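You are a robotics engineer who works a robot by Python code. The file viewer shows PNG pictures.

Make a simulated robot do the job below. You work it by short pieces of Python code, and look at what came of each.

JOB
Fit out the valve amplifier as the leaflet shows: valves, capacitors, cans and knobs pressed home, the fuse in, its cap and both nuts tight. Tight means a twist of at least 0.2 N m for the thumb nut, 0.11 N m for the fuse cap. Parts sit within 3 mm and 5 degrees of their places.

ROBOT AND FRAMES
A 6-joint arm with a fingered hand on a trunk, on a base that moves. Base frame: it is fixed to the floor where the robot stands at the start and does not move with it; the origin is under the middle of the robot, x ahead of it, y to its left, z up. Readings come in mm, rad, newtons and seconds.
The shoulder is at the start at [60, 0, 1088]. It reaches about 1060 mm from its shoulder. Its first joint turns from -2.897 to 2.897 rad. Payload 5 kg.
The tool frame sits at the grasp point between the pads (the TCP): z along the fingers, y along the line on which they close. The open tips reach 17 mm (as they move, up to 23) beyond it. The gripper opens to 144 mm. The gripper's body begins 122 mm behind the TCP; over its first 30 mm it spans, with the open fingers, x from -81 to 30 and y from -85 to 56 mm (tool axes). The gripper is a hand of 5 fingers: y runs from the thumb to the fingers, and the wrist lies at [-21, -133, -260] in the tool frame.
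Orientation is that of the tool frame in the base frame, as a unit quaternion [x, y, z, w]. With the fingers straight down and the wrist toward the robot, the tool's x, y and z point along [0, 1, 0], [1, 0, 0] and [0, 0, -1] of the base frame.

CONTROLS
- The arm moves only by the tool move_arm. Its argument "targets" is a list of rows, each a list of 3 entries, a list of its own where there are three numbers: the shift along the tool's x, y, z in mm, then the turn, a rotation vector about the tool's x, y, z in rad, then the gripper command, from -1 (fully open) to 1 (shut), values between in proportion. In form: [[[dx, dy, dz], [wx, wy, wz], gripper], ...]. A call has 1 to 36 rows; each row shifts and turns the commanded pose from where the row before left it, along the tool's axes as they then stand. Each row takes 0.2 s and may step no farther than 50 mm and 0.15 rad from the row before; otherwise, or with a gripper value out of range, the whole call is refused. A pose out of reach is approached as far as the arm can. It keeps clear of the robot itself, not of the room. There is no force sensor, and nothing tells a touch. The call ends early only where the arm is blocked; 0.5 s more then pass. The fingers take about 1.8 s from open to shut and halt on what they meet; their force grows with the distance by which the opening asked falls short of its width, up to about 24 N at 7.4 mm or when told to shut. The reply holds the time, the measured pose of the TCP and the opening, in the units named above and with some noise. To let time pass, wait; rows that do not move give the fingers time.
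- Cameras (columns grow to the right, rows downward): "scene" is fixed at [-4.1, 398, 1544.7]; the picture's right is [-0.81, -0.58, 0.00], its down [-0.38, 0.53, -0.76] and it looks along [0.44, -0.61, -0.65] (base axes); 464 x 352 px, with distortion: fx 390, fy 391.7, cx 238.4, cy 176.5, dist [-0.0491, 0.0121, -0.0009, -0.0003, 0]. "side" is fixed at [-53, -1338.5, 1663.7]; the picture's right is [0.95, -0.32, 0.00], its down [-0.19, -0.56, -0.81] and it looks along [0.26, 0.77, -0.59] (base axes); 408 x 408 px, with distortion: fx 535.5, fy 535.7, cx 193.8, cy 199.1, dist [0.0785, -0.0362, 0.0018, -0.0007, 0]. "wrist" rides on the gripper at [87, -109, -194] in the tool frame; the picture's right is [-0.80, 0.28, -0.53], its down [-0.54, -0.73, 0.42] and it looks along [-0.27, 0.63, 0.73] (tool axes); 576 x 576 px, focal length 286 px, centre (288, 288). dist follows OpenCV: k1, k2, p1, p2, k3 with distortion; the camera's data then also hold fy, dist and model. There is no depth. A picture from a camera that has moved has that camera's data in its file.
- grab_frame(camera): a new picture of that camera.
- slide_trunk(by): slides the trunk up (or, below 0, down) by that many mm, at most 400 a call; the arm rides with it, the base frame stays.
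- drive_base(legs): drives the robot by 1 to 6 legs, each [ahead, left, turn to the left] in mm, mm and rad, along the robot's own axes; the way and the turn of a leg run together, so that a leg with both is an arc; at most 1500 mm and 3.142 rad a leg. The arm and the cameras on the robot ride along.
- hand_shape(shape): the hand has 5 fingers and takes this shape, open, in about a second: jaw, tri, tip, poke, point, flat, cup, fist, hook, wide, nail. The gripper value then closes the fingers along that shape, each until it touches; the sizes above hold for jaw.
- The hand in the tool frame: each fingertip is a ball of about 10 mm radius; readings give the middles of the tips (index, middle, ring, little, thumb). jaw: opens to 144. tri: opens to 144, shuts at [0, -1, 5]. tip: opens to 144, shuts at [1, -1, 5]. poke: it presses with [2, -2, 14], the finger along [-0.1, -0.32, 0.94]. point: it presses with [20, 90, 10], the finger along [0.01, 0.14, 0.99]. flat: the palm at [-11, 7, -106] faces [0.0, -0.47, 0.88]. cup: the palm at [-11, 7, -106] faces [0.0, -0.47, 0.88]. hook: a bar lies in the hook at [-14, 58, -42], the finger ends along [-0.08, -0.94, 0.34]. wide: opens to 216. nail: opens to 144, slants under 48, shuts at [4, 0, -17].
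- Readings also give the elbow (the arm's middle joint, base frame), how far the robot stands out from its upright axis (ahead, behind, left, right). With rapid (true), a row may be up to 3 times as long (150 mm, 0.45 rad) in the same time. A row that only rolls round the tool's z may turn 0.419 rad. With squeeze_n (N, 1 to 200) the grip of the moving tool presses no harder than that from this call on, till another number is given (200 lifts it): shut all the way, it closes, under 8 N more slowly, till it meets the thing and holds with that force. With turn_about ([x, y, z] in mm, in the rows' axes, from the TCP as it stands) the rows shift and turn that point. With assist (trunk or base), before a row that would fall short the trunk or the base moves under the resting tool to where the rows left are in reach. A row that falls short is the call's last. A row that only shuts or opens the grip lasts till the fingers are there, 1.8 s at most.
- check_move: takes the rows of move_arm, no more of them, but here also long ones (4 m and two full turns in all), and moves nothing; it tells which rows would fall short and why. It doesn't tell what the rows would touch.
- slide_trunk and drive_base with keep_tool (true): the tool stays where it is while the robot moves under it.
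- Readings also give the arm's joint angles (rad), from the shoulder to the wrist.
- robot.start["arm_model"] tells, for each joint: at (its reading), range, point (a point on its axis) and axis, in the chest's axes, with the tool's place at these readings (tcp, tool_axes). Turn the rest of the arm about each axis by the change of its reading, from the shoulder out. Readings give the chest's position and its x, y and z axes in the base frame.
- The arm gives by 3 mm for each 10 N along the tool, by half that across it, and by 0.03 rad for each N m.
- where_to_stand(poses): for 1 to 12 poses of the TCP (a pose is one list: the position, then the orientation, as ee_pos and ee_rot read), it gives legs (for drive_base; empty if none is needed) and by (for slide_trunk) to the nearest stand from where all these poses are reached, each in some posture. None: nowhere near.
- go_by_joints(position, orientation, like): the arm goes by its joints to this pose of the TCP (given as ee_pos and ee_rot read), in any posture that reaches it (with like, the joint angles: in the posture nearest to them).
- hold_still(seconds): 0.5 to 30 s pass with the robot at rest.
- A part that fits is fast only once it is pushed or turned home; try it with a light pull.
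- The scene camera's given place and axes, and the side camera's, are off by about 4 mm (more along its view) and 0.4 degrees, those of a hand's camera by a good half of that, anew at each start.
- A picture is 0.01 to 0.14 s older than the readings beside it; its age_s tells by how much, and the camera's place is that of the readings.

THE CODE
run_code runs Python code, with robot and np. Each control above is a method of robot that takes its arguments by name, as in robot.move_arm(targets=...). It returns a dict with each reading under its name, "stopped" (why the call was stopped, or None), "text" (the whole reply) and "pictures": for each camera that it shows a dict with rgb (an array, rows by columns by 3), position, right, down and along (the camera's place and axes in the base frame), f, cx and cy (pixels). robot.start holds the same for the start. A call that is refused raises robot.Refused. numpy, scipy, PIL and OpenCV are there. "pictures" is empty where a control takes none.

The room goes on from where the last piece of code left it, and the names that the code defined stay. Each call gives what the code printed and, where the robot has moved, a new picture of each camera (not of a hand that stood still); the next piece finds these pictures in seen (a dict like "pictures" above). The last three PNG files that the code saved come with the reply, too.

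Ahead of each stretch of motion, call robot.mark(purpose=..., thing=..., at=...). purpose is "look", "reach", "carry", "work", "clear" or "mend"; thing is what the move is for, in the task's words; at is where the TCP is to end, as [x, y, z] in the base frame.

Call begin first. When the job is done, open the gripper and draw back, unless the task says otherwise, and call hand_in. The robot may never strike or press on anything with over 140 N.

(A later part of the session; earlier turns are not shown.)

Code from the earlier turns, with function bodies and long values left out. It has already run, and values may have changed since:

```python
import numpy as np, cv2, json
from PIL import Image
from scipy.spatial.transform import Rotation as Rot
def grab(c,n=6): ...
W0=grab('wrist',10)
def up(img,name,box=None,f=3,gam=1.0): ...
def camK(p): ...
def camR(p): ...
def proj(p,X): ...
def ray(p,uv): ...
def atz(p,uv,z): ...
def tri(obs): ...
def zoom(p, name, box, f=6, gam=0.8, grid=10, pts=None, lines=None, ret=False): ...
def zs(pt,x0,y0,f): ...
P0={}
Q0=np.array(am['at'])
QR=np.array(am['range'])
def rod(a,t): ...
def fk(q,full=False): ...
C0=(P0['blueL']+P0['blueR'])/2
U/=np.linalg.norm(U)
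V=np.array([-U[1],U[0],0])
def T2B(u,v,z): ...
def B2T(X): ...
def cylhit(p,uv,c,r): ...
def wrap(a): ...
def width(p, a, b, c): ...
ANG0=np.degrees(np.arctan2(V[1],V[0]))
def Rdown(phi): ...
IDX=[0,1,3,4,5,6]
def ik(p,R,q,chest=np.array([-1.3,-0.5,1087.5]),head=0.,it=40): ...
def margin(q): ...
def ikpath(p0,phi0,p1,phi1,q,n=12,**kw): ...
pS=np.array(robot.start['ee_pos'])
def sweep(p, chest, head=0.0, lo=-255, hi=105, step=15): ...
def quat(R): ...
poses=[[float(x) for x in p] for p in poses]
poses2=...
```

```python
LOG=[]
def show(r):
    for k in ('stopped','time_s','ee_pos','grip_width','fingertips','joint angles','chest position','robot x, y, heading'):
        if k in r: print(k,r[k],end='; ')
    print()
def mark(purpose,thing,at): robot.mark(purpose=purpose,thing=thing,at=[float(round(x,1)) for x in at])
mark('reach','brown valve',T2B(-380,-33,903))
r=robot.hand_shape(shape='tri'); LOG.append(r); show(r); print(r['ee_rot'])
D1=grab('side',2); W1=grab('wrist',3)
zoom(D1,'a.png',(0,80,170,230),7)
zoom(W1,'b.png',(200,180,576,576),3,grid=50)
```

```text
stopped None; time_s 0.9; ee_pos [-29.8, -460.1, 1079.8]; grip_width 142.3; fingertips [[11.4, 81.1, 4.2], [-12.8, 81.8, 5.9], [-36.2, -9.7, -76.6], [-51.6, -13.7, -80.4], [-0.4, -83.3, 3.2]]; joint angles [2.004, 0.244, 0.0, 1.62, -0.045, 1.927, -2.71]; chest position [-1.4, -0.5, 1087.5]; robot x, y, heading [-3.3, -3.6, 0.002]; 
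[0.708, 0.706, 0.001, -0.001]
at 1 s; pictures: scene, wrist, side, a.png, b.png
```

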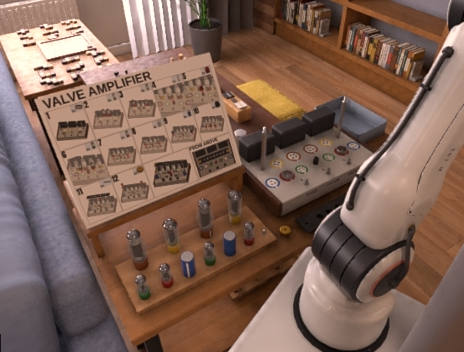

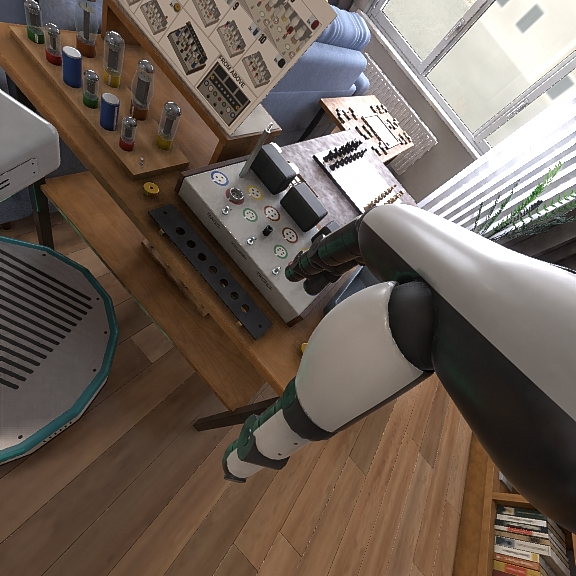

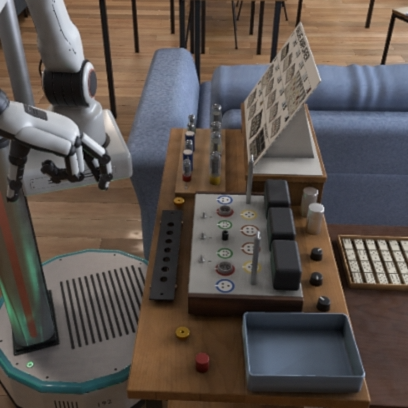

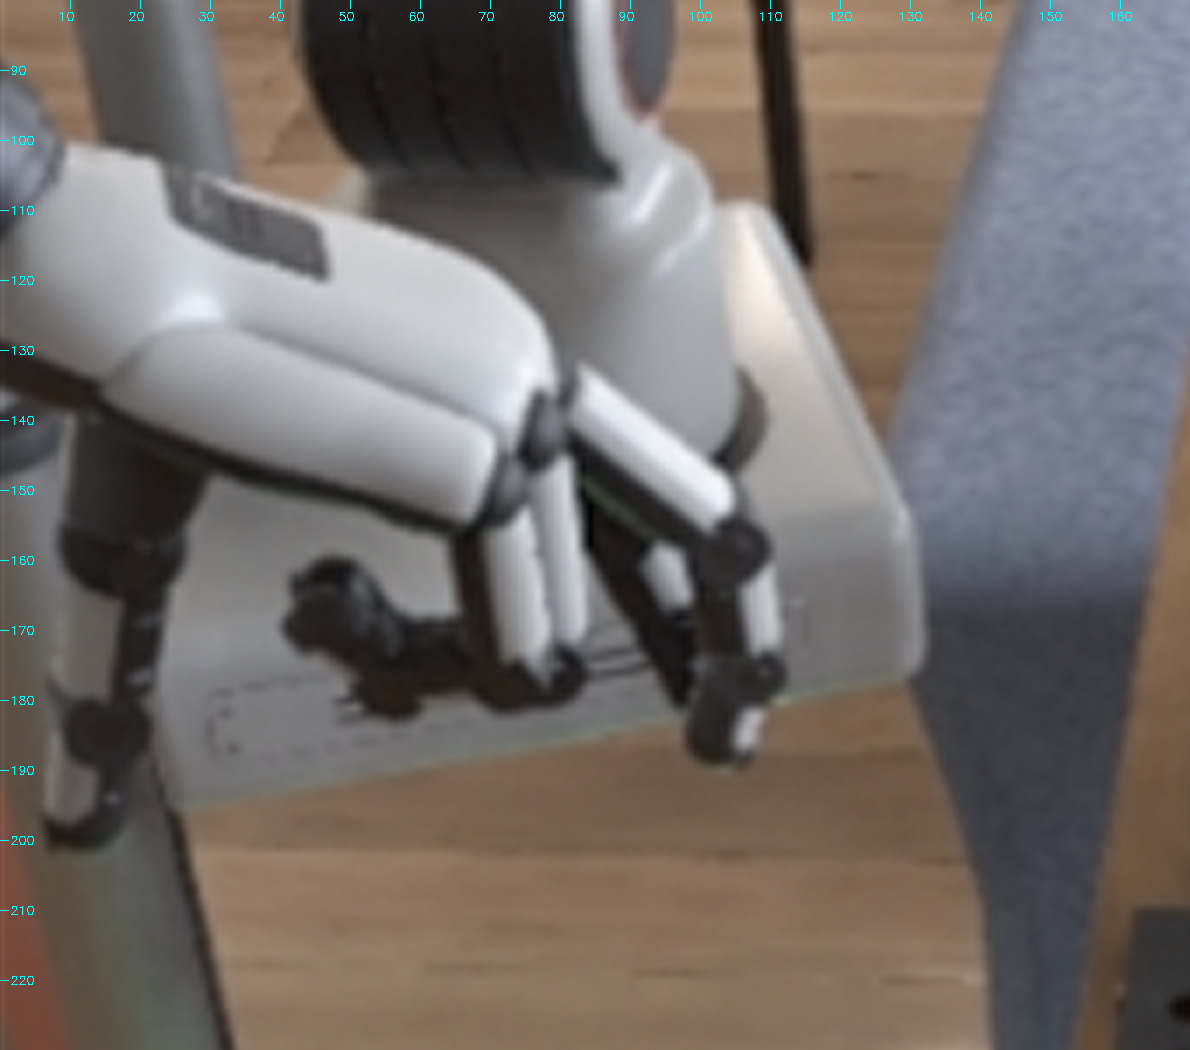

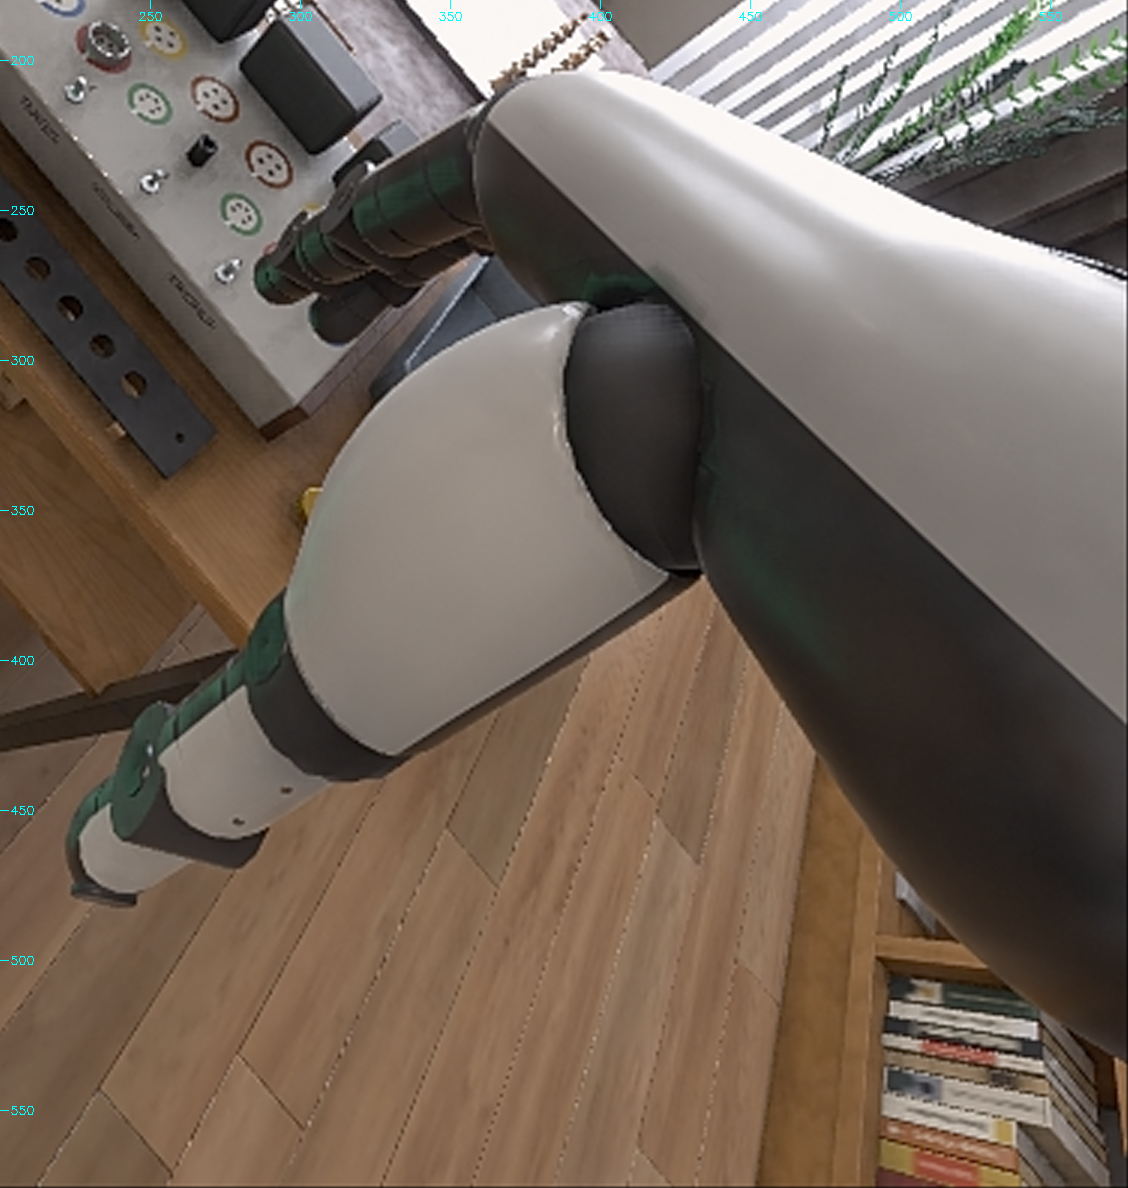

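```python
def pose(r): return np.array(r['ee_pos'],float),Rot.from_quat(r['ee_rot']).as_matrix()
def toolplane(p,uv,r,x,axis=0):
    t,R=pose(r); o=R.T@(p['position']-t); d=R.T@ray(p,uv)[0]; return o+d*(x-o[axis])/d[axis]
for k,uv,x in [('thumb tip',(85,815),0),('thumb IP',(105,732),0),('thumb MCP',(122,555),0),('mid tip',(722,733),-13),('mid DIP',(748,672),-13),('mid PIP',(730,550),-13),('mid MCP',(562,400),-13),
  ('ring MCP',(530,425),-38),('ring PIP',(550,678),-38),('little MCP',(495,490),-60),('little PIP',(500,680),-58),('little DIP',(385,680),-55),('little tip',(320,620),-52),('ring tip',(335,588),-36),('ring DIP',(420,645),-37),('palm low',(250,460),-65),('palm low2',(100,395),-55)]:
    print(k,toolplane(D1,zs(uv,0,80,7),r,x))
print({k:v for k,v in W1.items() if k not in('rgb','all','last')})
t,R=pose(r); print(R.T@(W1['position']-t), camR(W1)@R)
t,R=pose(robot.start); print(R.T@(W0['position']-t), camR(W0)@R)
```

```text
thumb tip [  0.   -83.24   3.74]
thumb IP [  0.   -73.54 -20.93]
thumb MCP [  0.   -59.57 -72.78]
mid tip [-13.    83.45   5.14]
mid DIP [-13.    92.43 -13.2 ]
mid PIP [-13.    91.41 -52.63]
mid MCP [ -13.     53.48 -105.13]
ring MCP [ -38.     42.73 -113.47]
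ring PIP [-38.    38.16 -38.65]
little MCP [ -60.     30.49 -109.56]
little PIP [-58.    24.49 -53.69]
little DIP [-55.    -2.99 -57.58]
little tip [-52.   -15.53 -76.2 ]
ring tip [-36.   -10.4  -74.85]
ring DIP [-37.     7.44 -54.65]
palm low [ -65.    -24.13 -130.82]
palm low2 [ -55.    -53.87 -148.06]
{'position': array([-136.3, -371.6, 1274.2]), 'right': array([ 0.28, -0.8 ,  0.54]), 'down': array([-0.72, -0.54, -0.43]), 'along': array([ 0.63, -0.27, -0.73]), 'f': 285.5, 'cx': 288.0, 'cy': 288.0, 'age_s': 0.016}
[  88.75 -106.75 -194.15] [[-0.79  0.28 -0.54]
 [-0.55 -0.72  0.42]
 [-0.27  0.63  0.73]]
[  88.77 -106.67 -194.22] [[-0.8   0.28 -0.54]
 [-0.54 -0.72  0.42]
 [-0.27  0.63  0.73]]
at 1 s; pictures: none, as the robot has not moved
```

```python
r=robot.drive_base(legs=[[-110,-195,0]]); LOG.append(r); show(r); print(r['ee_rot'])
if not r['stopped']:
    r=robot.slide_trunk(by=-125); LOG.append(r); show(r); print(r['ee_rot'],r['chest axes'])
```

```text
stopped None; time_s 2.6; ee_pos [-139.9, -651.9, 1079.1]; grip_width 142.3; fingertips [[11.4, 81.1, 4.2], [-11.5, 82.7, 5.6], [-34.8, -10.5, -79.0], [-52.6, -11.5, -86.6], [-0.4, -83.3, 3.2]]; joint angles [2.004, 0.241, 0.0, 1.625, -0.045, 1.925, -2.712]; chest position [-110.4, -194.5, 1087.4]; robot x, y, heading [-109.2, -194.9, -0.005]; 
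[0.709, 0.705, 0.001, 0.0]
stopped None; time_s 4.7; ee_pos [-139.1, -652.1, 954.3]; grip_width 142.3; fingertips [[11.4, 81.1, 4.2], [-11.5, 82.7, 5.6], [-34.8, -10.5, -79.0], [-52.6, -11.5, -86.6], [-0.4, -83.3, 3.2]]; joint angles [2.004, 0.243, 0.0, 1.623, -0.044, 1.925, -2.71]; chest position [-111.1, -195.3, 962.7]; robot x, y, heading [-109.3, -195.0, -0.005]; 
[0.709, 0.705, 0.001, 0.0] [[1.0, -0.0041, 0.0009], [0.0041, 1.0, 0.0009], [-0.0009, -0.0009, 1.0]]
at 5 s; pictures: scene, wrist, side
```

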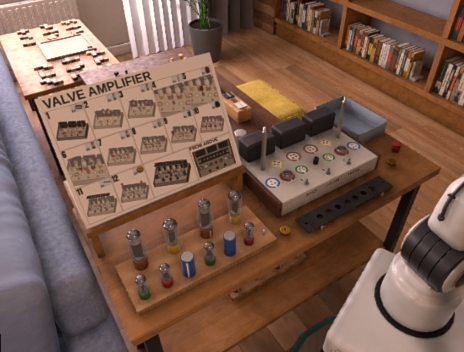

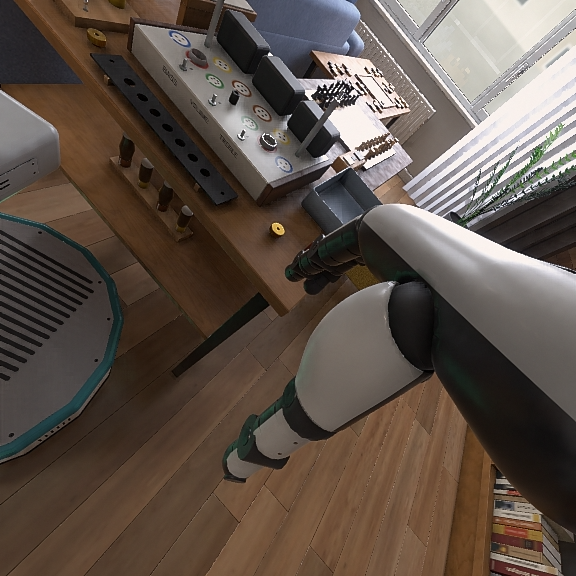

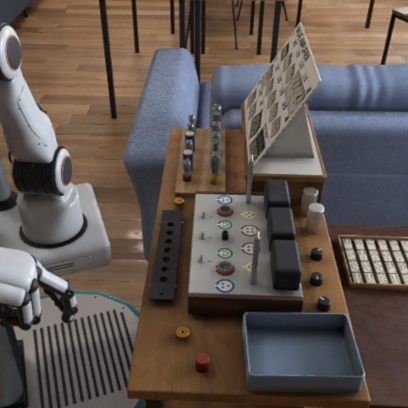

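```python
S2=grab('scene',6); W2=grab('wrist',8)
for p in (S2,W2): p['cx']-=0.5; p['cy']-=0.5
W0['r']=robot.start; W2['r']=r
RCAM=camR(W0)@pose(robot.start)[1]
class St: pass
st=St(); st.p,st.R=pose(r); st.g=-1.0; st.r=r
def yawof(R): return wrap(np.degrees(np.arctan2(R[1,1],R[0,1]))-ANG0)
st.phi=yawof(st.R)
def gw(w): return float(np.clip(1-2*w/144.,-1,1))
def plan(wps,vmax=45.,wmax=8.0,rad=40.,ease=True,n=None):
    """wps: list of (pos, phi, grip); corners rounded; returns list of (pos,phi,grip) rows"""
    X=[np.r_[st.p,st.phi,st.g]]+[np.r_[w[0],w[1],w[2]] for w in wps]
    X=np.array(X,float)
    def ln(d): return max(np.linalg.norm(d[:3])/vmax,abs(d[3])/wmax,abs(d[4])/0.22,1e-6)
    pts=[X[0]]
    for i in range(1,len(X)-1):
        a,b,c=X[i-1],X[i],X[i+1]
        la=max(np.linalg.norm((b-a)[:3]),1e-3); lc=max(np.linalg.norm((c-b)[:3]),1e-3)
        rr=wps[i-1][3] if len(wps[i-1])>3 else rad
        A=b+(a-b)*min(0.5,rr/la); Cc=b+(c-b)*min(0.5,rr/lc)
        for t in np.linspace(0,1,9): pts.append((1-t)**2*A+2*t*(1-t)*b+t*t*Cc)
    pts.append(X[-1]); pts=np.array(pts)
    s=np.r_[0,np.cumsum([ln(d) for d in np.diff(pts,axis=0)])]
    L=s[-1]
    if n is None: n=int(np.ceil(L+(1.4 if (ease and L>1) else 0)))
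    w=np.ones(n)
    if ease and n>=3:
        w[0]=0.5; w[-1]=0.35
        if n>=5: w[-2]=0.75
    cs=np.cumsum(w)/w.sum()*L
    return [np.array([np.interp(c,s,pts[:,k]) for k in range(5)]) for c in cs]
def torows(path,tilt=None):
    p,R=st.p.copy(),st.R.copy(); rows=[]
    for i,x in enumerate(path):
        Rn=Rdown(x[3])
        if len(x)>5: Rn=Rot.from_rotvec(x[5:8]).as_matrix()@Rn
        rows.append([[float(v) for v in R.T@(x[:3]-p)],[float(v) for v in Rot.from_matrix(R.T@Rn).as_rotvec()],float(np.clip(x[4],-1,1))]); p,R=x[:3].copy(),Rn
    return rows,p,R
def run(path,quiet=False,**kw):
    for i in range(0,len(path),36):
        part=path[i:i+36]
        rows,p,R=torows(part)
        r=robot.move_arm(targets=rows,**kw); LOG.append(r); st.r=r
        st.p,st.R,st.phi,st.g=p,R,part[-1][3],float(np.clip(part[-1][4],-1,1))
        pm,Rm=pose(r)
        if not quiet or r['stopped']:
            print('t',r['time_s'],'stopped',r['stopped'],'T',B2T(pm),'phi %.2f'%(st.phi+wrap(yawof(Rm)-st.phi)),'err',pm-p,np.degrees(Rot.from_matrix(Rm@R.T).as_rotvec()),'w',r['grip_width'],'\n  tips',[r['fingertips'][k] for k in(0,1,4)],'q',r['joint angles'],'chest z',r['chest position'][2])
        if r['stopped']:
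            print(r['text']); break
    return r
def chk(path):
    rows,_,_=torows(path)
    if len(rows)>36:
        idx=np.unique(np.round(np.linspace(0,len(path)-1,36)).astype(int)); rows,_,_=torows([path[i] for i in idx])
    print(len(path),'rows; max step',max(np.linalg.norm(x[0]) for x in rows).round(1),max(np.linalg.norm(x[1]) for x in rows).round(3),robot.check_move(targets=rows)['text'])
print(B2T(st.p),st.phi)
path=plan([(T2B(150,-50,1015),5,gw(46))])
chk(path)
```

```text
[ 364.23 -358.91  954.3 ] 20.66479369857106
10 rows; max step 44.3 0.032 every row is in reach
fingertips at the last pose, as now bent (base frame): [[307.0, -572.0, 1011.0], [302.0, -596.0, 1010.0], [207.0, -592.0, 1095.0], [200.0, -608.0, 1103.0], [146.0, -539.0, 1013.0]]
at 5 s; pictures: scene, wrist, side
```

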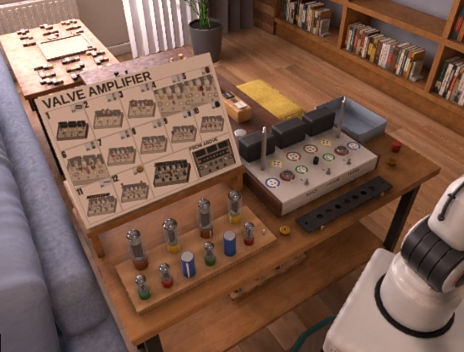

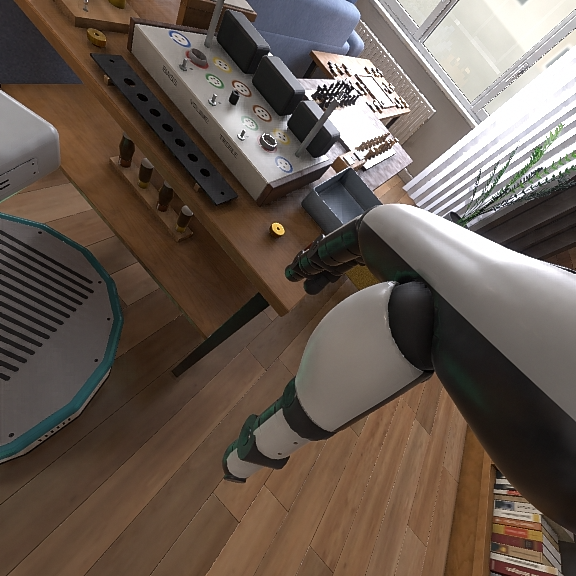

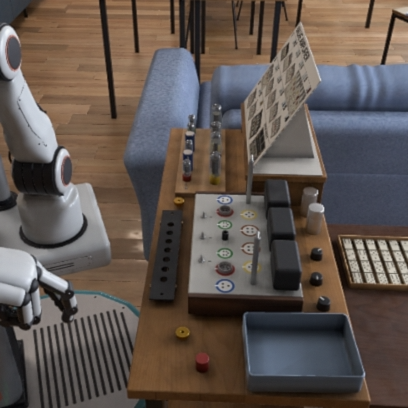

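```python
WV={}
def wshot(name,n=6):
    p=grab('wrist',n); p['cx']-=0.5; p['cy']-=0.5; p['r']=st.r; WV[name]=p; return p
def fshot(c,n=3):
    p=grab(c,n); p['cx']-=0.5; p['cy']-=0.5; return p
WV['w0']=W0; WV['w2']=W2
mark('reach','brown valve',T2B(-380,-33,903))
r=run(plan([(T2B(110,-50,1015),5,gw(46))]))
w=wshot('a'); D3=fshot('side'); S3=fshot('scene')
zoom(w,'a.png',(0,0,400,440),3.2,grid=20)
zoom(D3,'b.png',(80,100,260,280),7)
```

```text
t 7.4 stopped None T [ 107.91  -50.67 1015.2 ] phi 5.14 err [0.12 2.19 0.2 ] [-0.18  0.43  0.14] w 49.6 
  tips [[12.1, 32.8, 6.1], [-13.3, 33.8, 4.6], [0.9, -36.4, 4.2]] q [1.1, -0.283, 0.0, 2.04, 0.234, 1.162, -1.361] chest z 962.5
at 7 s; pictures: scene, wrist, side, a.png, b.png
```

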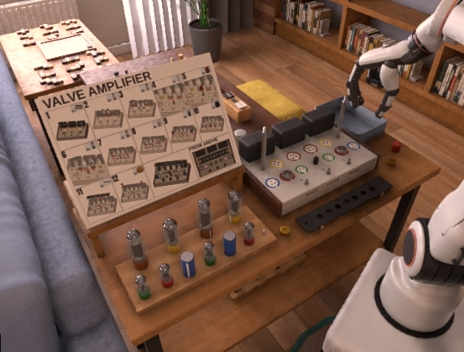

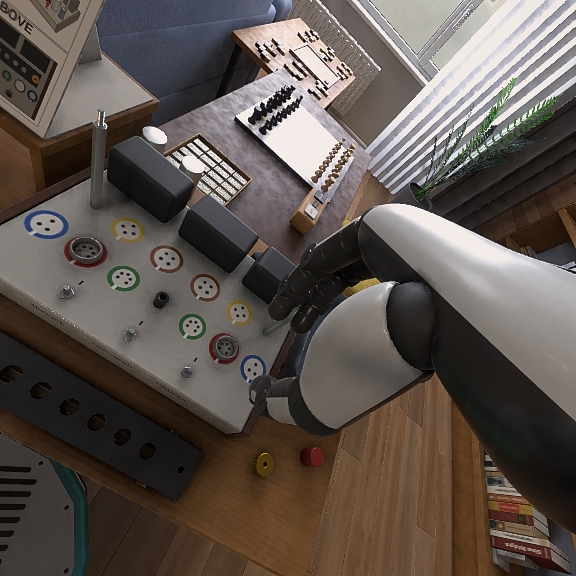

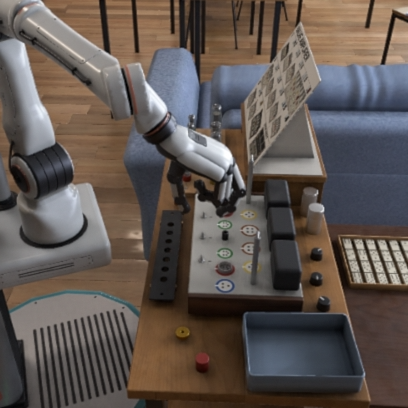

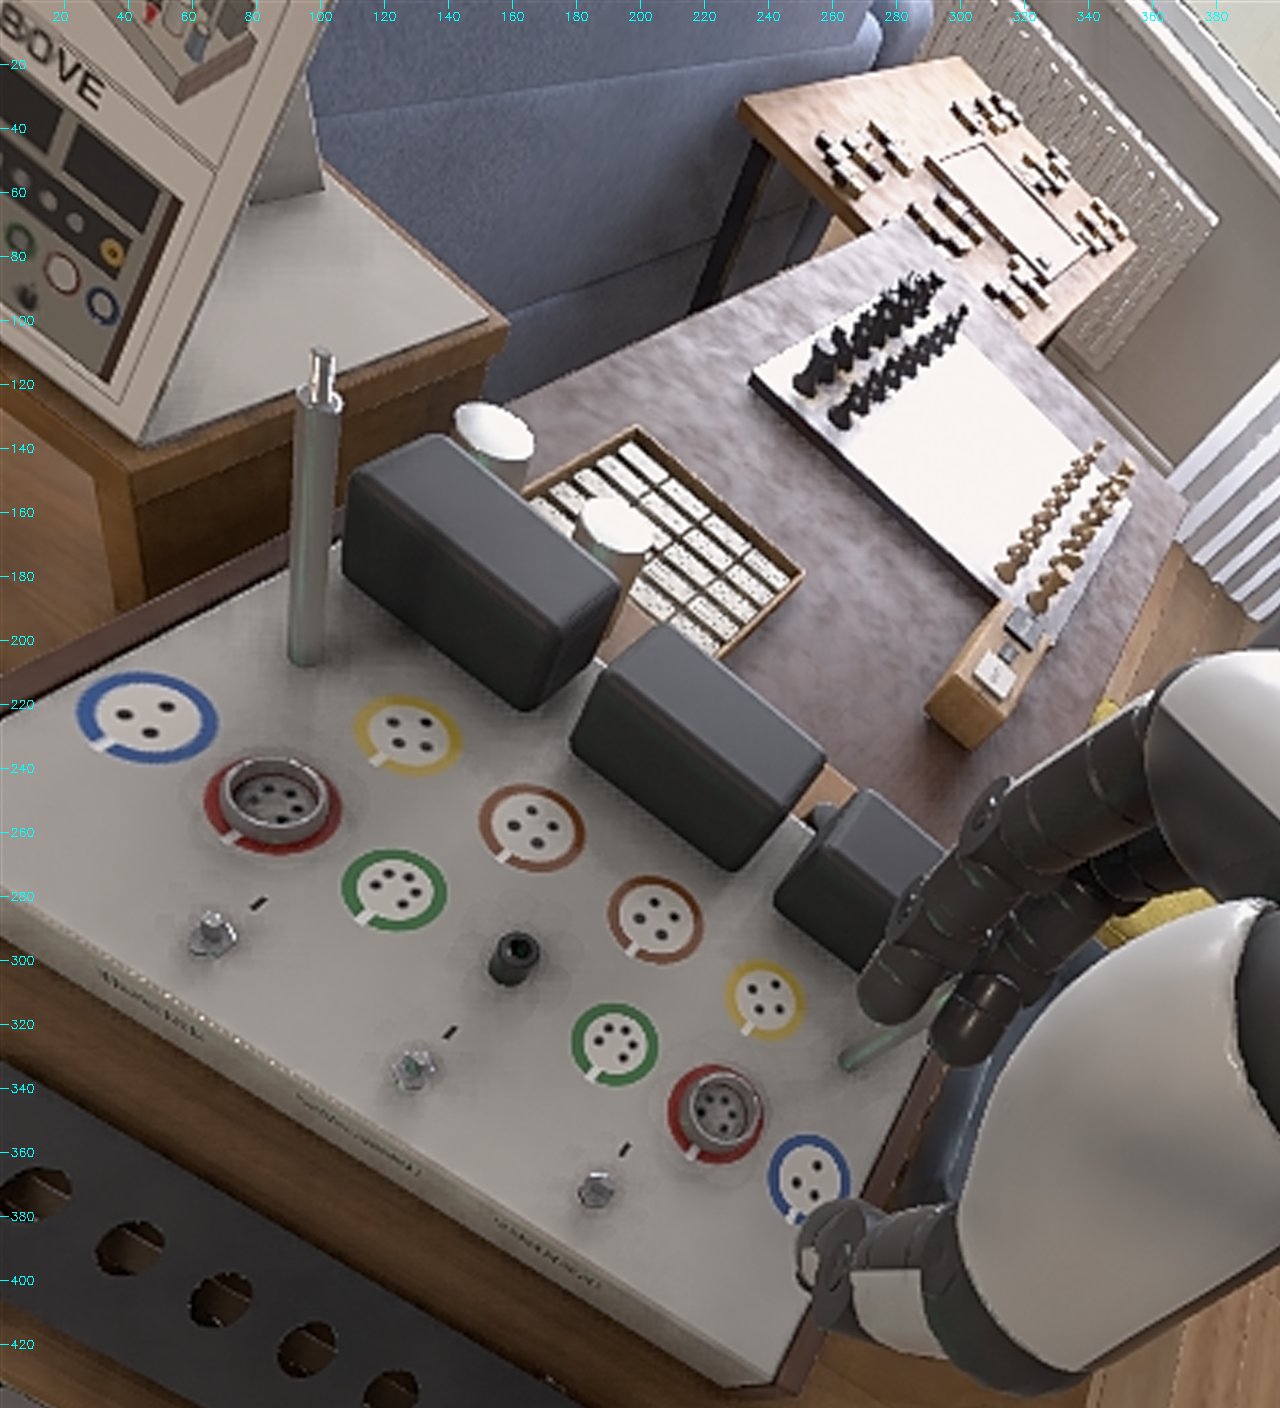

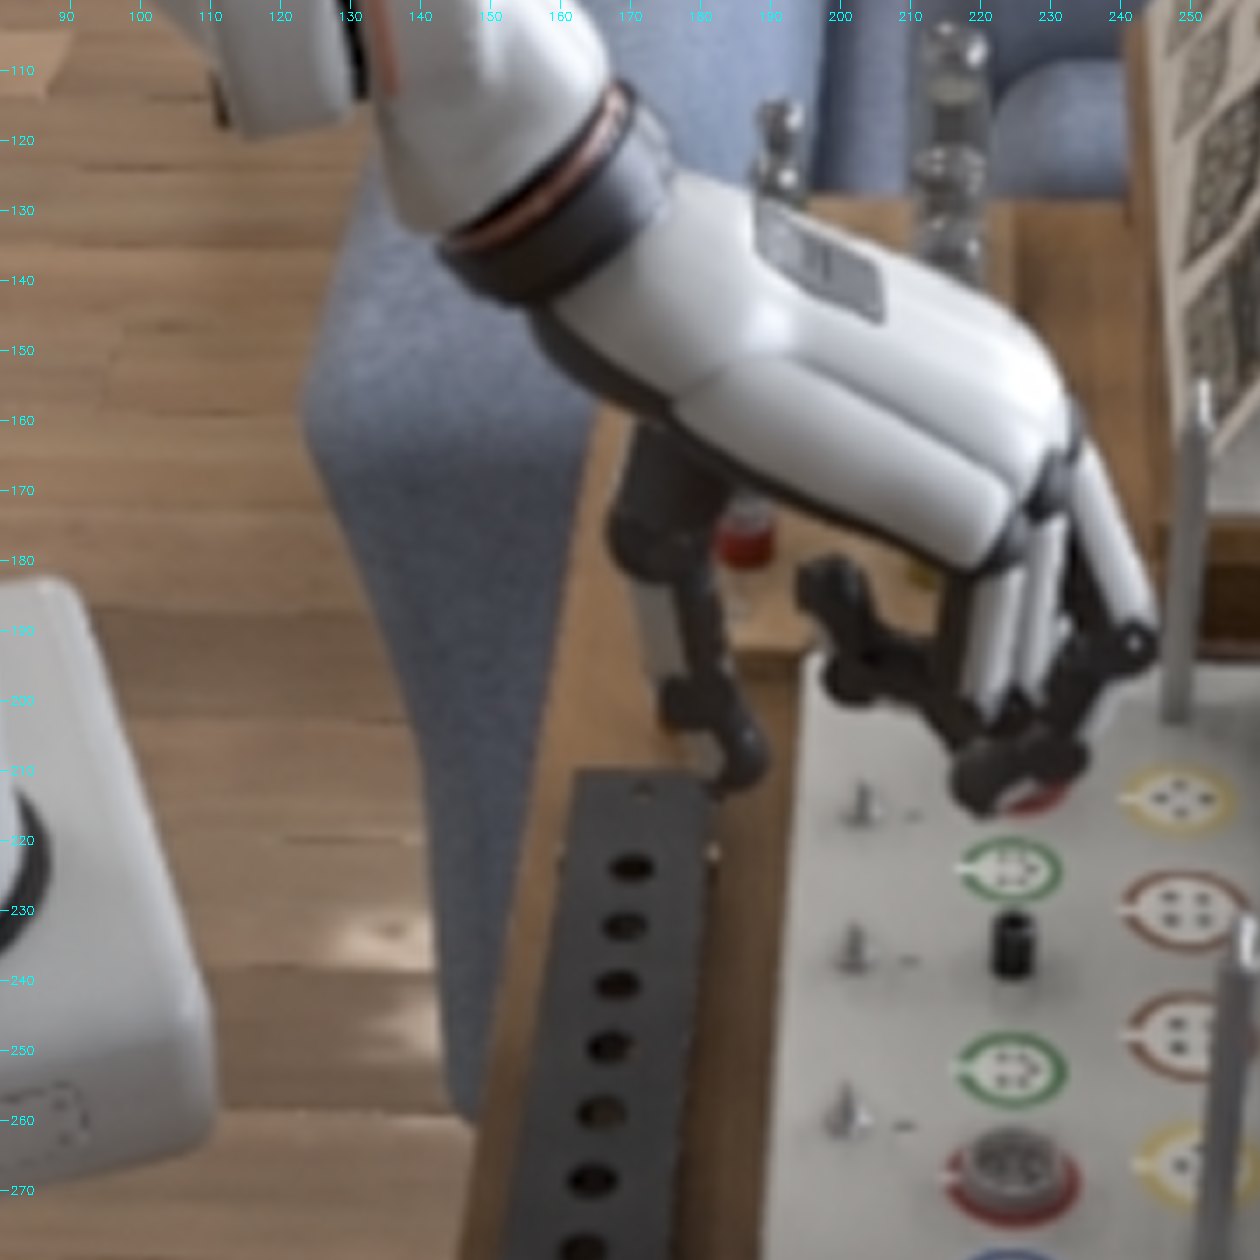

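```python
for k,uv,x in [('thumb tip',(735,758),0),('thumb IP',(692,702),0),('thumb MCP',(655,535),0),('mid tip',(985,780),-13),('mid DIP',(1058,760),-13),('mid PIP',(1125,650),-13),('mid MCP',(1062,435),-13),
  ('ring MCP',(1045,480),-38),('ring PIP',(1010,740),-38),('little MCP',(1005,535),-60),('little PIP',(975,735),-58),('little DIP',(850,680),-55),('little tip',(820,600),-52),('flange',(560,200),-21)]:
    print(k,toolplane(D3,zs(uv,80,100,7),r,x))
def hand(w,shape='tri'):
    # capsules (a,b,r) in tool frame for an opening w
    h=w/2+10; C=[]
    def chain(ps,rs):
        for i in range(len(ps)-1): C.append((np.array(ps[i],float),np.array(ps[i+1],float),rs[i]))
    k=(h-35)/47.
    for x in (12,-13):
        chain([(x,h-1,5),(x,h+17-8*k,-8-5*k),(x,h+33-23*k,-46-7*k),(x,52,-105)],[10.3,10.5,11.5])
    chain([(0,-h-1,4),(0,-h-9+19*k,-20),(0,-h-14+36*k,-73),(0,-52,-135)],[10.3,11.5,19])
    chain([(-38,43,-113),(-38,36,-39),(-37,7,-55),(-36,-10,-77)],[11,11,10])
    chain([(-60,30,-110),(-58,24,-54),(-55,-3,-58),(-52,-13,-82)],[11,10,10])
    for x in (12,-20,-58): chain([(x,40,-118),(x*0.6-8,-55,-165)],[23])
    chain([(-21,-60,-170),(-21,-133,-260)],[45])
    chain([(87,-109,-194),(30,-100,-210)],[28])
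    pts=[];rs=[]
    for a,b,r_ in C:
        n=int(np.linalg.norm(b-a)/4)+2
        pts.append(np.linspace(a,b,n)); rs.append(np.full(n,r_))
    return np.vstack(pts),np.concatenate(rs)
# environment in table coords
ZB,ZC,ZT=802.,840.,786.
PROF={'brown':[(0,25,16),(25,90,20),(90,124,14)],'yellow':[(0,108,16.5)],'green':[(0,73,12.2)],'red':[(0,73,12.2)],'blue':[(0,63,14.3)],'can':[(0,78,18)],'cap':[(0,36,12)],'knob':[(0,26,13)],'fuse':[(0,20,3.5)],'nut':[(0,13,14)]}
SOCK=dict(blueL=(-156,0),redL=(-104,0),greenL=(-52,0),holder=(0,0),greenR=(52,0),redR=(104,0),blueR=(156,0),yellowL=(-96.5,60),brownL=(-32.5,60),brownR=(32.5,60),yellowR=(96.5,60),shaftL=(-81,-52),shaftM=(0,-52),shaftR=(81,-52))
OBJ={}
for k in ('brown1','brown2','yellow1','yellow2','green1','green2','red1','red2','blue1','blue2','fuse'):
    t=B2T(P0[k]); OBJ[k]=[k.rstrip('12'),t[0],t[1],ZB]
OBJ.update(can1=['can',-178,223,ZT],can2=['can',-107,229,ZT],knob1=['knob',0,221,ZT],knob2=['knob',83,208,ZT],knob3=['knob',156,213,ZT],cap=['cap',323,-43,ZT],nutL=['nut',-206,-123,ZT],nutR=['nut',250,-85,ZT])
def dcyl(P,u,v,z0,z1,r_):
    a=np.hypot(P[:,0]-u,P[:,1]-v)-r_; b=np.maximum(z0-P[:,2],P[:,2]-z1)
    return np.where((a>0)&(b>0),np.hypot(a,b),np.maximum(a,b))
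def dbox(P,lo,hi):
    d=np.maximum(np.array(lo)-P,P-np.array(hi)); return np.linalg.norm(np.maximum(d,0),axis=1)+np.minimum(d.max(1),0)
def envd(P,obj,skip=()):
    D={}
    for k,(ty,u,v,z) in obj.items():
        if k in skip: continue
        D[k]=np.min([dcyl(P,u,v,z+a,z+b,r_) for a,b,r_ in PROF[ty]],0)
    for s_ in(-1,1): D['post%d'%s_]=np.minimum(dcyl(P,147*s_,60,840,968,5.5),dcyl(P,147*s_,60,840,985,3))
    D['trafo']=dbox(P,(-166,100,840),(166,158,906))
    D['chassis']=dbox(P,(-190,-77,786),(190,165,840))
    D['table']=dbox(P,(-650,-190,700),(400,260,786))
    D['stand']=dbox(P,(-645,55,786),(-200,260,888))
    D['tray']=dbox(P,(218,35,786),(375,250,833))
    e=np.array([0,0.506,0.863]); n=np.array([0,-0.863,0.506]); Q=P-[0,65,888]
    D['leaflet']=dbox(np.c_[P[:,0],Q@e,Q@n],(-630,0,-4),(-212,300,0))
    for k in skip: D.pop(k,None)
    return D
def clear(pos,phi,w,obj=None,skip=(),H=None):
    pts,rs=hand(w) if H is None else H
    P=B2T(pts@Rdown(phi).T+pos); D=envd(P,OBJ if obj is None else obj,skip)
    k=min(D,key=lambda k:(D[k]-rs).min()); return round(float((D[k]-rs).min()),1),k
import copy
obj=copy.deepcopy(OBJ)
GZ=dict(brown=105,yellow=88,green=58,red=58,blue=56); GW=dict(brown=28,yellow=33,green=23,red=23,blue=28.5)
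TURN=dict(brown2=-14,brown1=-147,yellow1=-49,yellow2=86,green1=-69,green2=165,red1=-150,red2=126,blue1=31,blue2=-106)
phis=np.arange(-180,180,15)
print('          ',' '.join('%4d'%p for p in phis))
for k,s_ in [('brown2','brownR'),('brown1','brownL'),('yellow2','yellowR'),('yellow1','yellowL'),('cap','holder'),('green1','greenR'),('green2','greenL'),('red1','redR'),('red2','redL'),('blue1','blueR'),('blue2','blueL')]:
    ty,u,v,z=obj[k]
    if k!='cap': print('%-10s'%k,' '.join('%4d'%clear(T2B(u,v,z+GZ[ty]),p,GW[ty]+12,obj,(k,))[0] for p in phis))
    obj[k]=[ty,*SOCK[s_],ZC]
    if k!='cap': print('%-10s'%s_,' '.join('%4d'%clear(T2B(*SOCK[s_],ZC+GZ[ty]),p,GW[ty]+8,obj,(k,))[0] for p in phis))
```

```text
thumb tip [  0.   -34.71   7.34]
thumb IP [  0.   -46.96 -13.04]
thumb MCP [  0.   -56.66 -70.48]
mid tip [-13.    36.71   7.64]
mid DIP [-13.    57.46   1.07]
mid PIP [-13.    74.53 -37.03]
mid MCP [ -13.     53.31 -108.49]
ring MCP [ -38.     46.06 -110.29]
ring PIP [-38.    40.22 -25.11]
little MCP [ -60.     33.51 -107.78]
little PIP [-58.    28.16 -41.98]
little DIP [-55.    -5.71 -59.05]
little tip [-52.   -13.83 -83.15]
flange [ -21.    -79.31 -186.68]
           -180 -165 -150 -135 -120 -105  -90  -75  -60  -45  -30  -15    0   15   30   45   60   75   90  105  120  135  150  165
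brown2       35   39   33   21   11    7   10    7   10   20   29   34   37   35   37   26   16   12   15   12   16   25   32   35
brownR       26   26   27   29   33   35   33   29   27   25   25   25   26   25   25   25   27   29   33   37   33   29   27   26
brown1       32   33   33   22   12    7    9    7   10   19   29   34   37   36   36   37   28   22   19   21   27   32   32   33
brownL       26   23   16    9   -3  -11   -6  -12   -4    8    9   15   23   25   25   20   11    3    0    3   11   20   27   26
yellow2      17   17   23   31   38   47   56   51   42   34   28   25   25   26   28   33   41   47   48   39   32   23   18   17
yellowR       9   10   11    7   -2  -14   -4  -15   -3  -12   -7   -5   -8   -1    8    3   -6  -18  -11  -18   -6   -8   -6    3
yellow1      25   23   24   28   29   36   46   50   42   34   28   26   25   26   28   33   41   47   46   36   29   27   24   23
yellowL      -8   -1   10    3   -6  -18  -11  -18   -6   -8   -6    3    9    8    8    7   -2  -14   -4  -15   -3  -12   -7   -5
green1       27   19   12    3   -8  -16   -9  -16   -8    2   11   16   24   30   24   14    4   -3   -6   -3    5   15   24   31
greenR       -7  -11   -9   -1   10   13   12    6   -9  -16  -16  -12  -18  -17  -25  -14  -15  -14  -21  -16  -12   -2    4    3
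green2       24   17   10    1   -8  -11   -8  -11  -10    0    9   16   24   17   10    1   -9  -11   -8  -11   -9    1    9   16
greenL       -7    3    4    4   11   11   13   10    0  -13  -24  -16  -19  -11  -16  -20  -19  -16   -9   -7   -4   -1   -9  -11
red1         25   18   10    2   -8  -10   -8  -11   -9    1    9   17   24   30   22   14    6    0   -3    0    6   14   22   30
redR         -9   -9   -1    9    4   -3   -6   -3    1   -7   -5  -16  -22  -22  -16  -16  -17  -16   -9  -16   -9    1    3   -1
red2         24   28   21   12    4   -2   -4   -1    5   13   21   29   23   16    9    0  -10  -12   -8  -12   -9    0    8   16
redL         -9   -1    3    2   -8  -16   -9  -16   -9   -1  -15  -22  -21  -17  -15  -17   -9   -7   -6   -5    1    4   -1   -9
blue1        56   56   56   44   35   30   32   30   34   41   43   46   51   55   56   56   51   45   42   45   51   56   56   56
blueR        -9   -9    0   10    3   -5   -8   -5    3   13    9   -4  -14  -10   -8   -6   -8  -18  -11  -18   -9    1    7    1
blue2        56   56   56   56   55   52   54   52   54   56   56   56   56   56   56   56   56   56   56   56   56   56   56   56
blueL        -9    1   10    2   -8  -18  -10  -18   -9   -4   -8  -11  -13   -5   -8   -5  -14  -11   -9   -5    3   10    0   -9
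at 7 s; pictures: none, as the robot has not moved
```

```python
def rect(p,u0,u1,v0,v1,z,s=4.):
    uu,vv=np.meshgrid(np.arange(u0,u1,1/s),np.arange(v1,v0,-1/s))
    X=np.array([C0[0],C0[1],z])+uu.reshape(-1,1)*U+vv.reshape(-1,1)*V
    m=proj(p,X).astype(np.float32)
    return cv2.remap(p['rgb'].astype(np.float32),m[:,0].reshape(uu.shape),m[:,1].reshape(uu.shape),cv2.INTER_CUBIC)
def save(img,name,gam=0.8): Image.fromarray((255*(np.clip(img,0,255)/255)**gam).astype(np.uint8)).save(name)
save(np.vstack([rect(p,-190,190,-80,90,840,3.6) for p in (WV['a'],S2)]),'a.png')
zoom(S3,'b.png',(320,10,450,140),9)
```

```text
at 7 s; pictures: a.png, b.png
```

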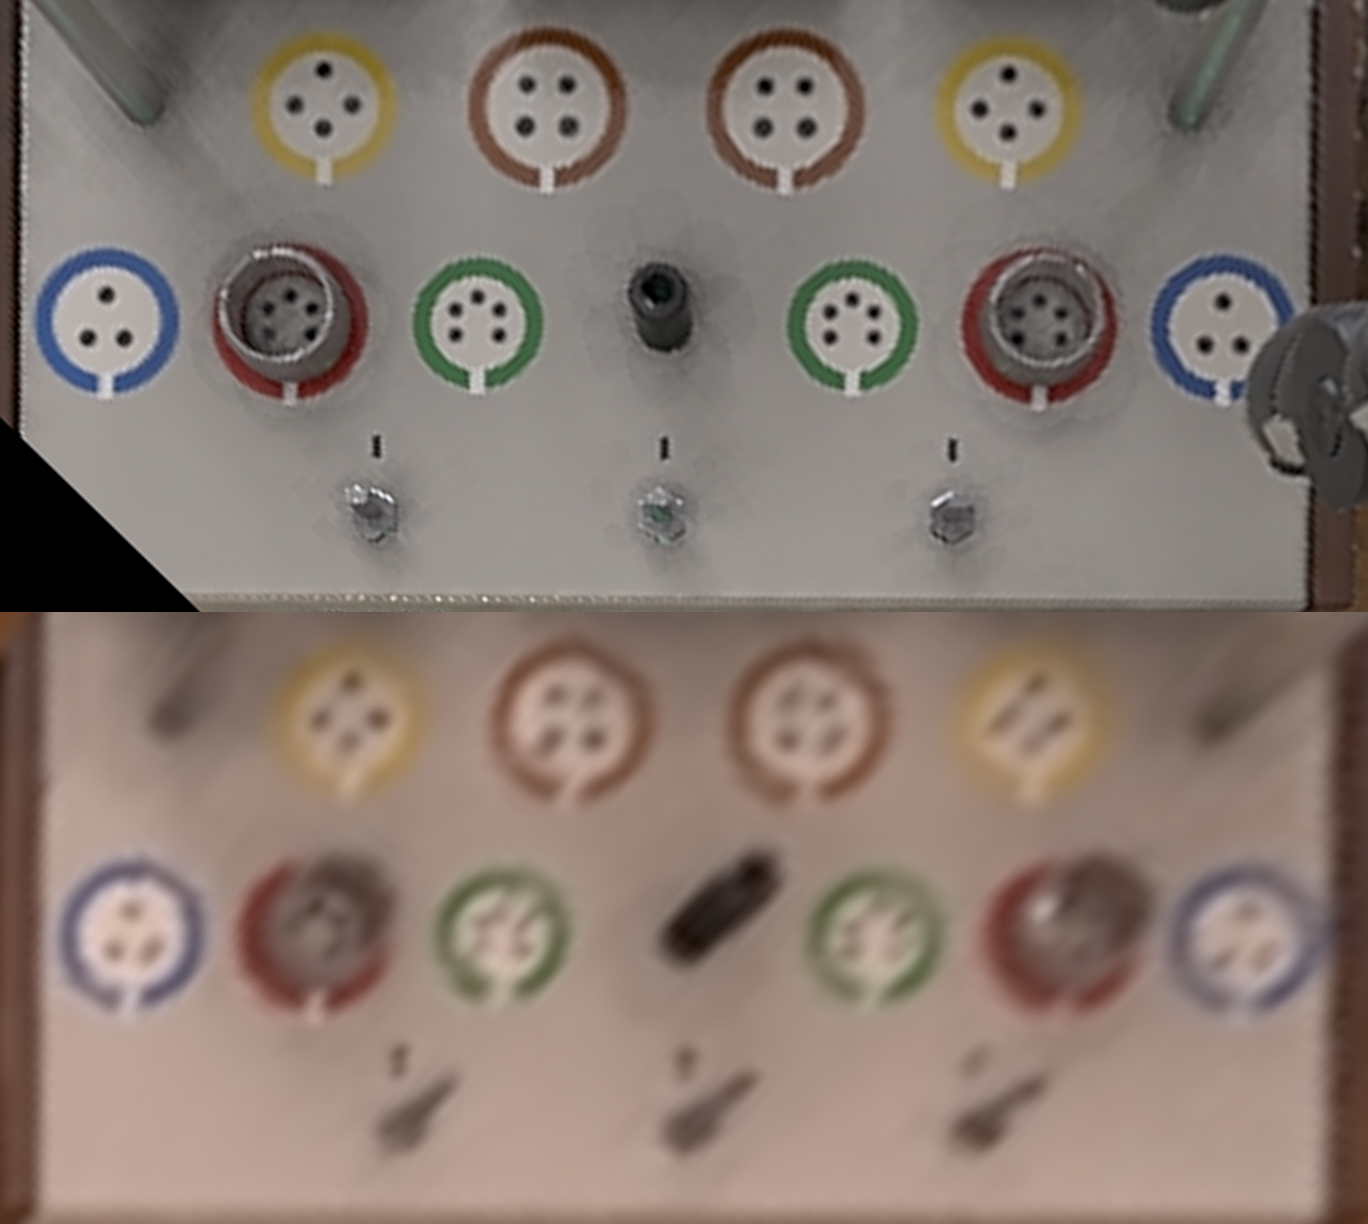

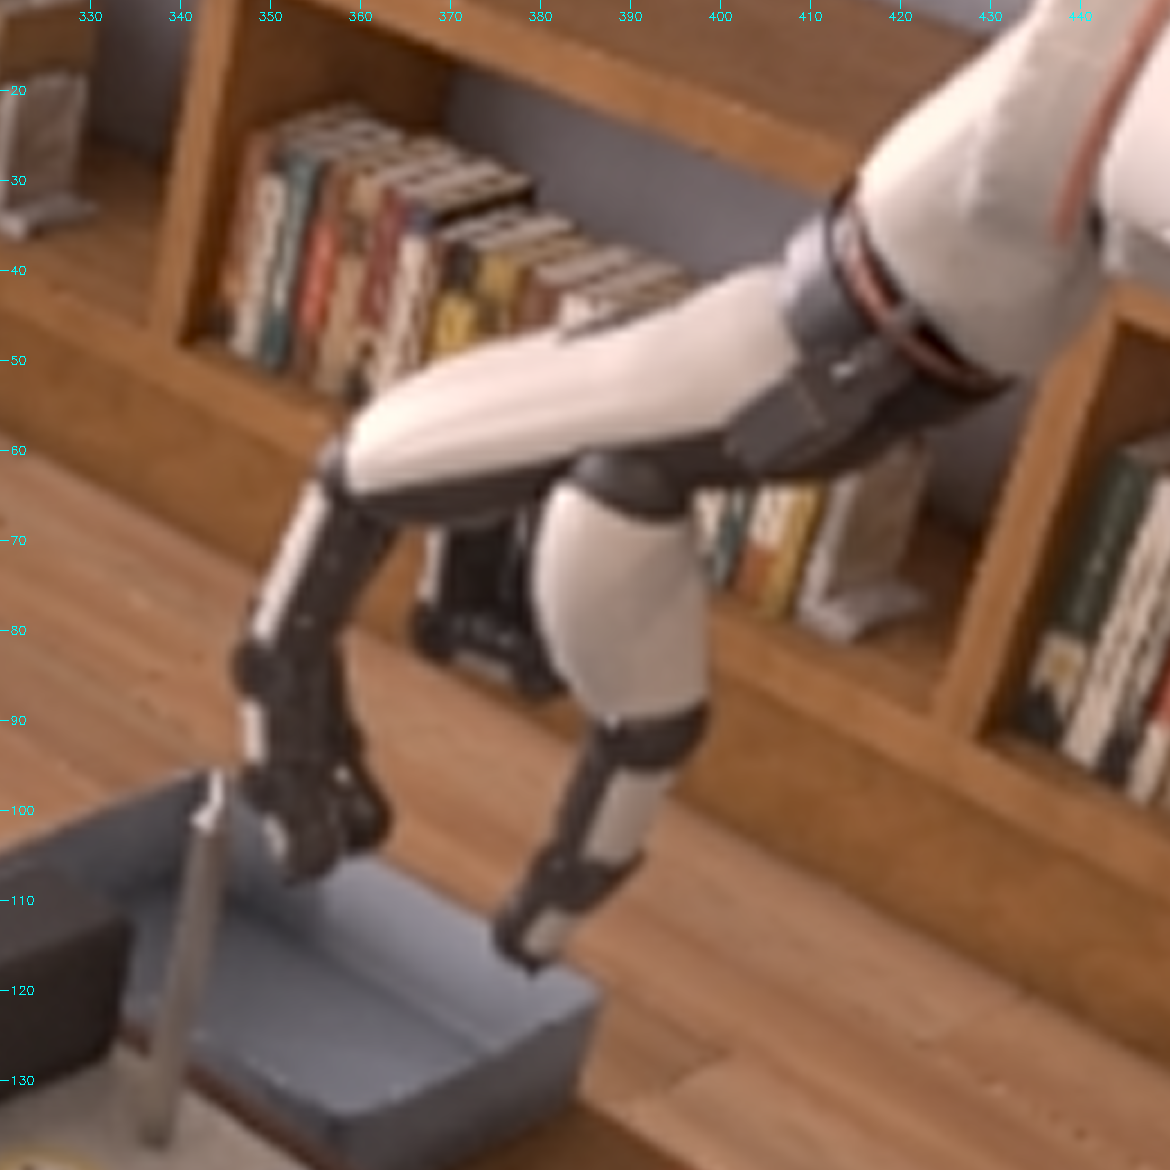

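```python
path=plan([(T2B(-250,-45,1015),0,gw(42)),(T2B(-381,-33,975),-5,gw(42))],rad=100)
chk(path)
print(min(clear(x[:3],x[3],50) for x in path))
r=run(path)
w=wshot('b'); D4=fshot('side'); S4=fshot('scene')
zoom(w,'a.png',(0,130,340,500),3.8,grid=20)
zoom(w,'b.png',(0,0,400,300),3.5,grid=20)
zoom(S4,'c.png',(150,60,320,260),7)
```

```text
13 rows; max step 42.8 0.026 would fall short: row 3, 4, 5, 6, 7, 8, 9, 10, 11, 12, 13 (row 3: the arm would meet the robot's body; short by 21.0 mm and 0.0 rad; another posture of the arm reaches the last pose; with assist the robot looks for a place from which the rows are in reach)
fingertips at the last pose, as now bent (base frame): [[466.0, -75.0, 969.0], [456.0, -98.0, 970.0], [407.0, -98.0, 1053.0], [398.0, -113.0, 1063.0], [399.0, -56.0, 971.0]]
(38.8, 'brown2')
t 8.5 stopped None T [  23.92  -49.79 1014.4 ] phi 3.74 err [-160.72 -372.04   39.4 ] [-0.1  -0.06  8.74] w 45.5 
  tips [[12.3, 33.8, 5.4], [-13.4, 32.9, 6.3], [-0.3, -33.7, 4.1]] q [0.88, -0.438, 0.0, 2.164, 0.15, 1.054, -1.049] chest z 962.5
at 8 s; pictures: scene, wrist, side, a.png, b.png, c.png
```

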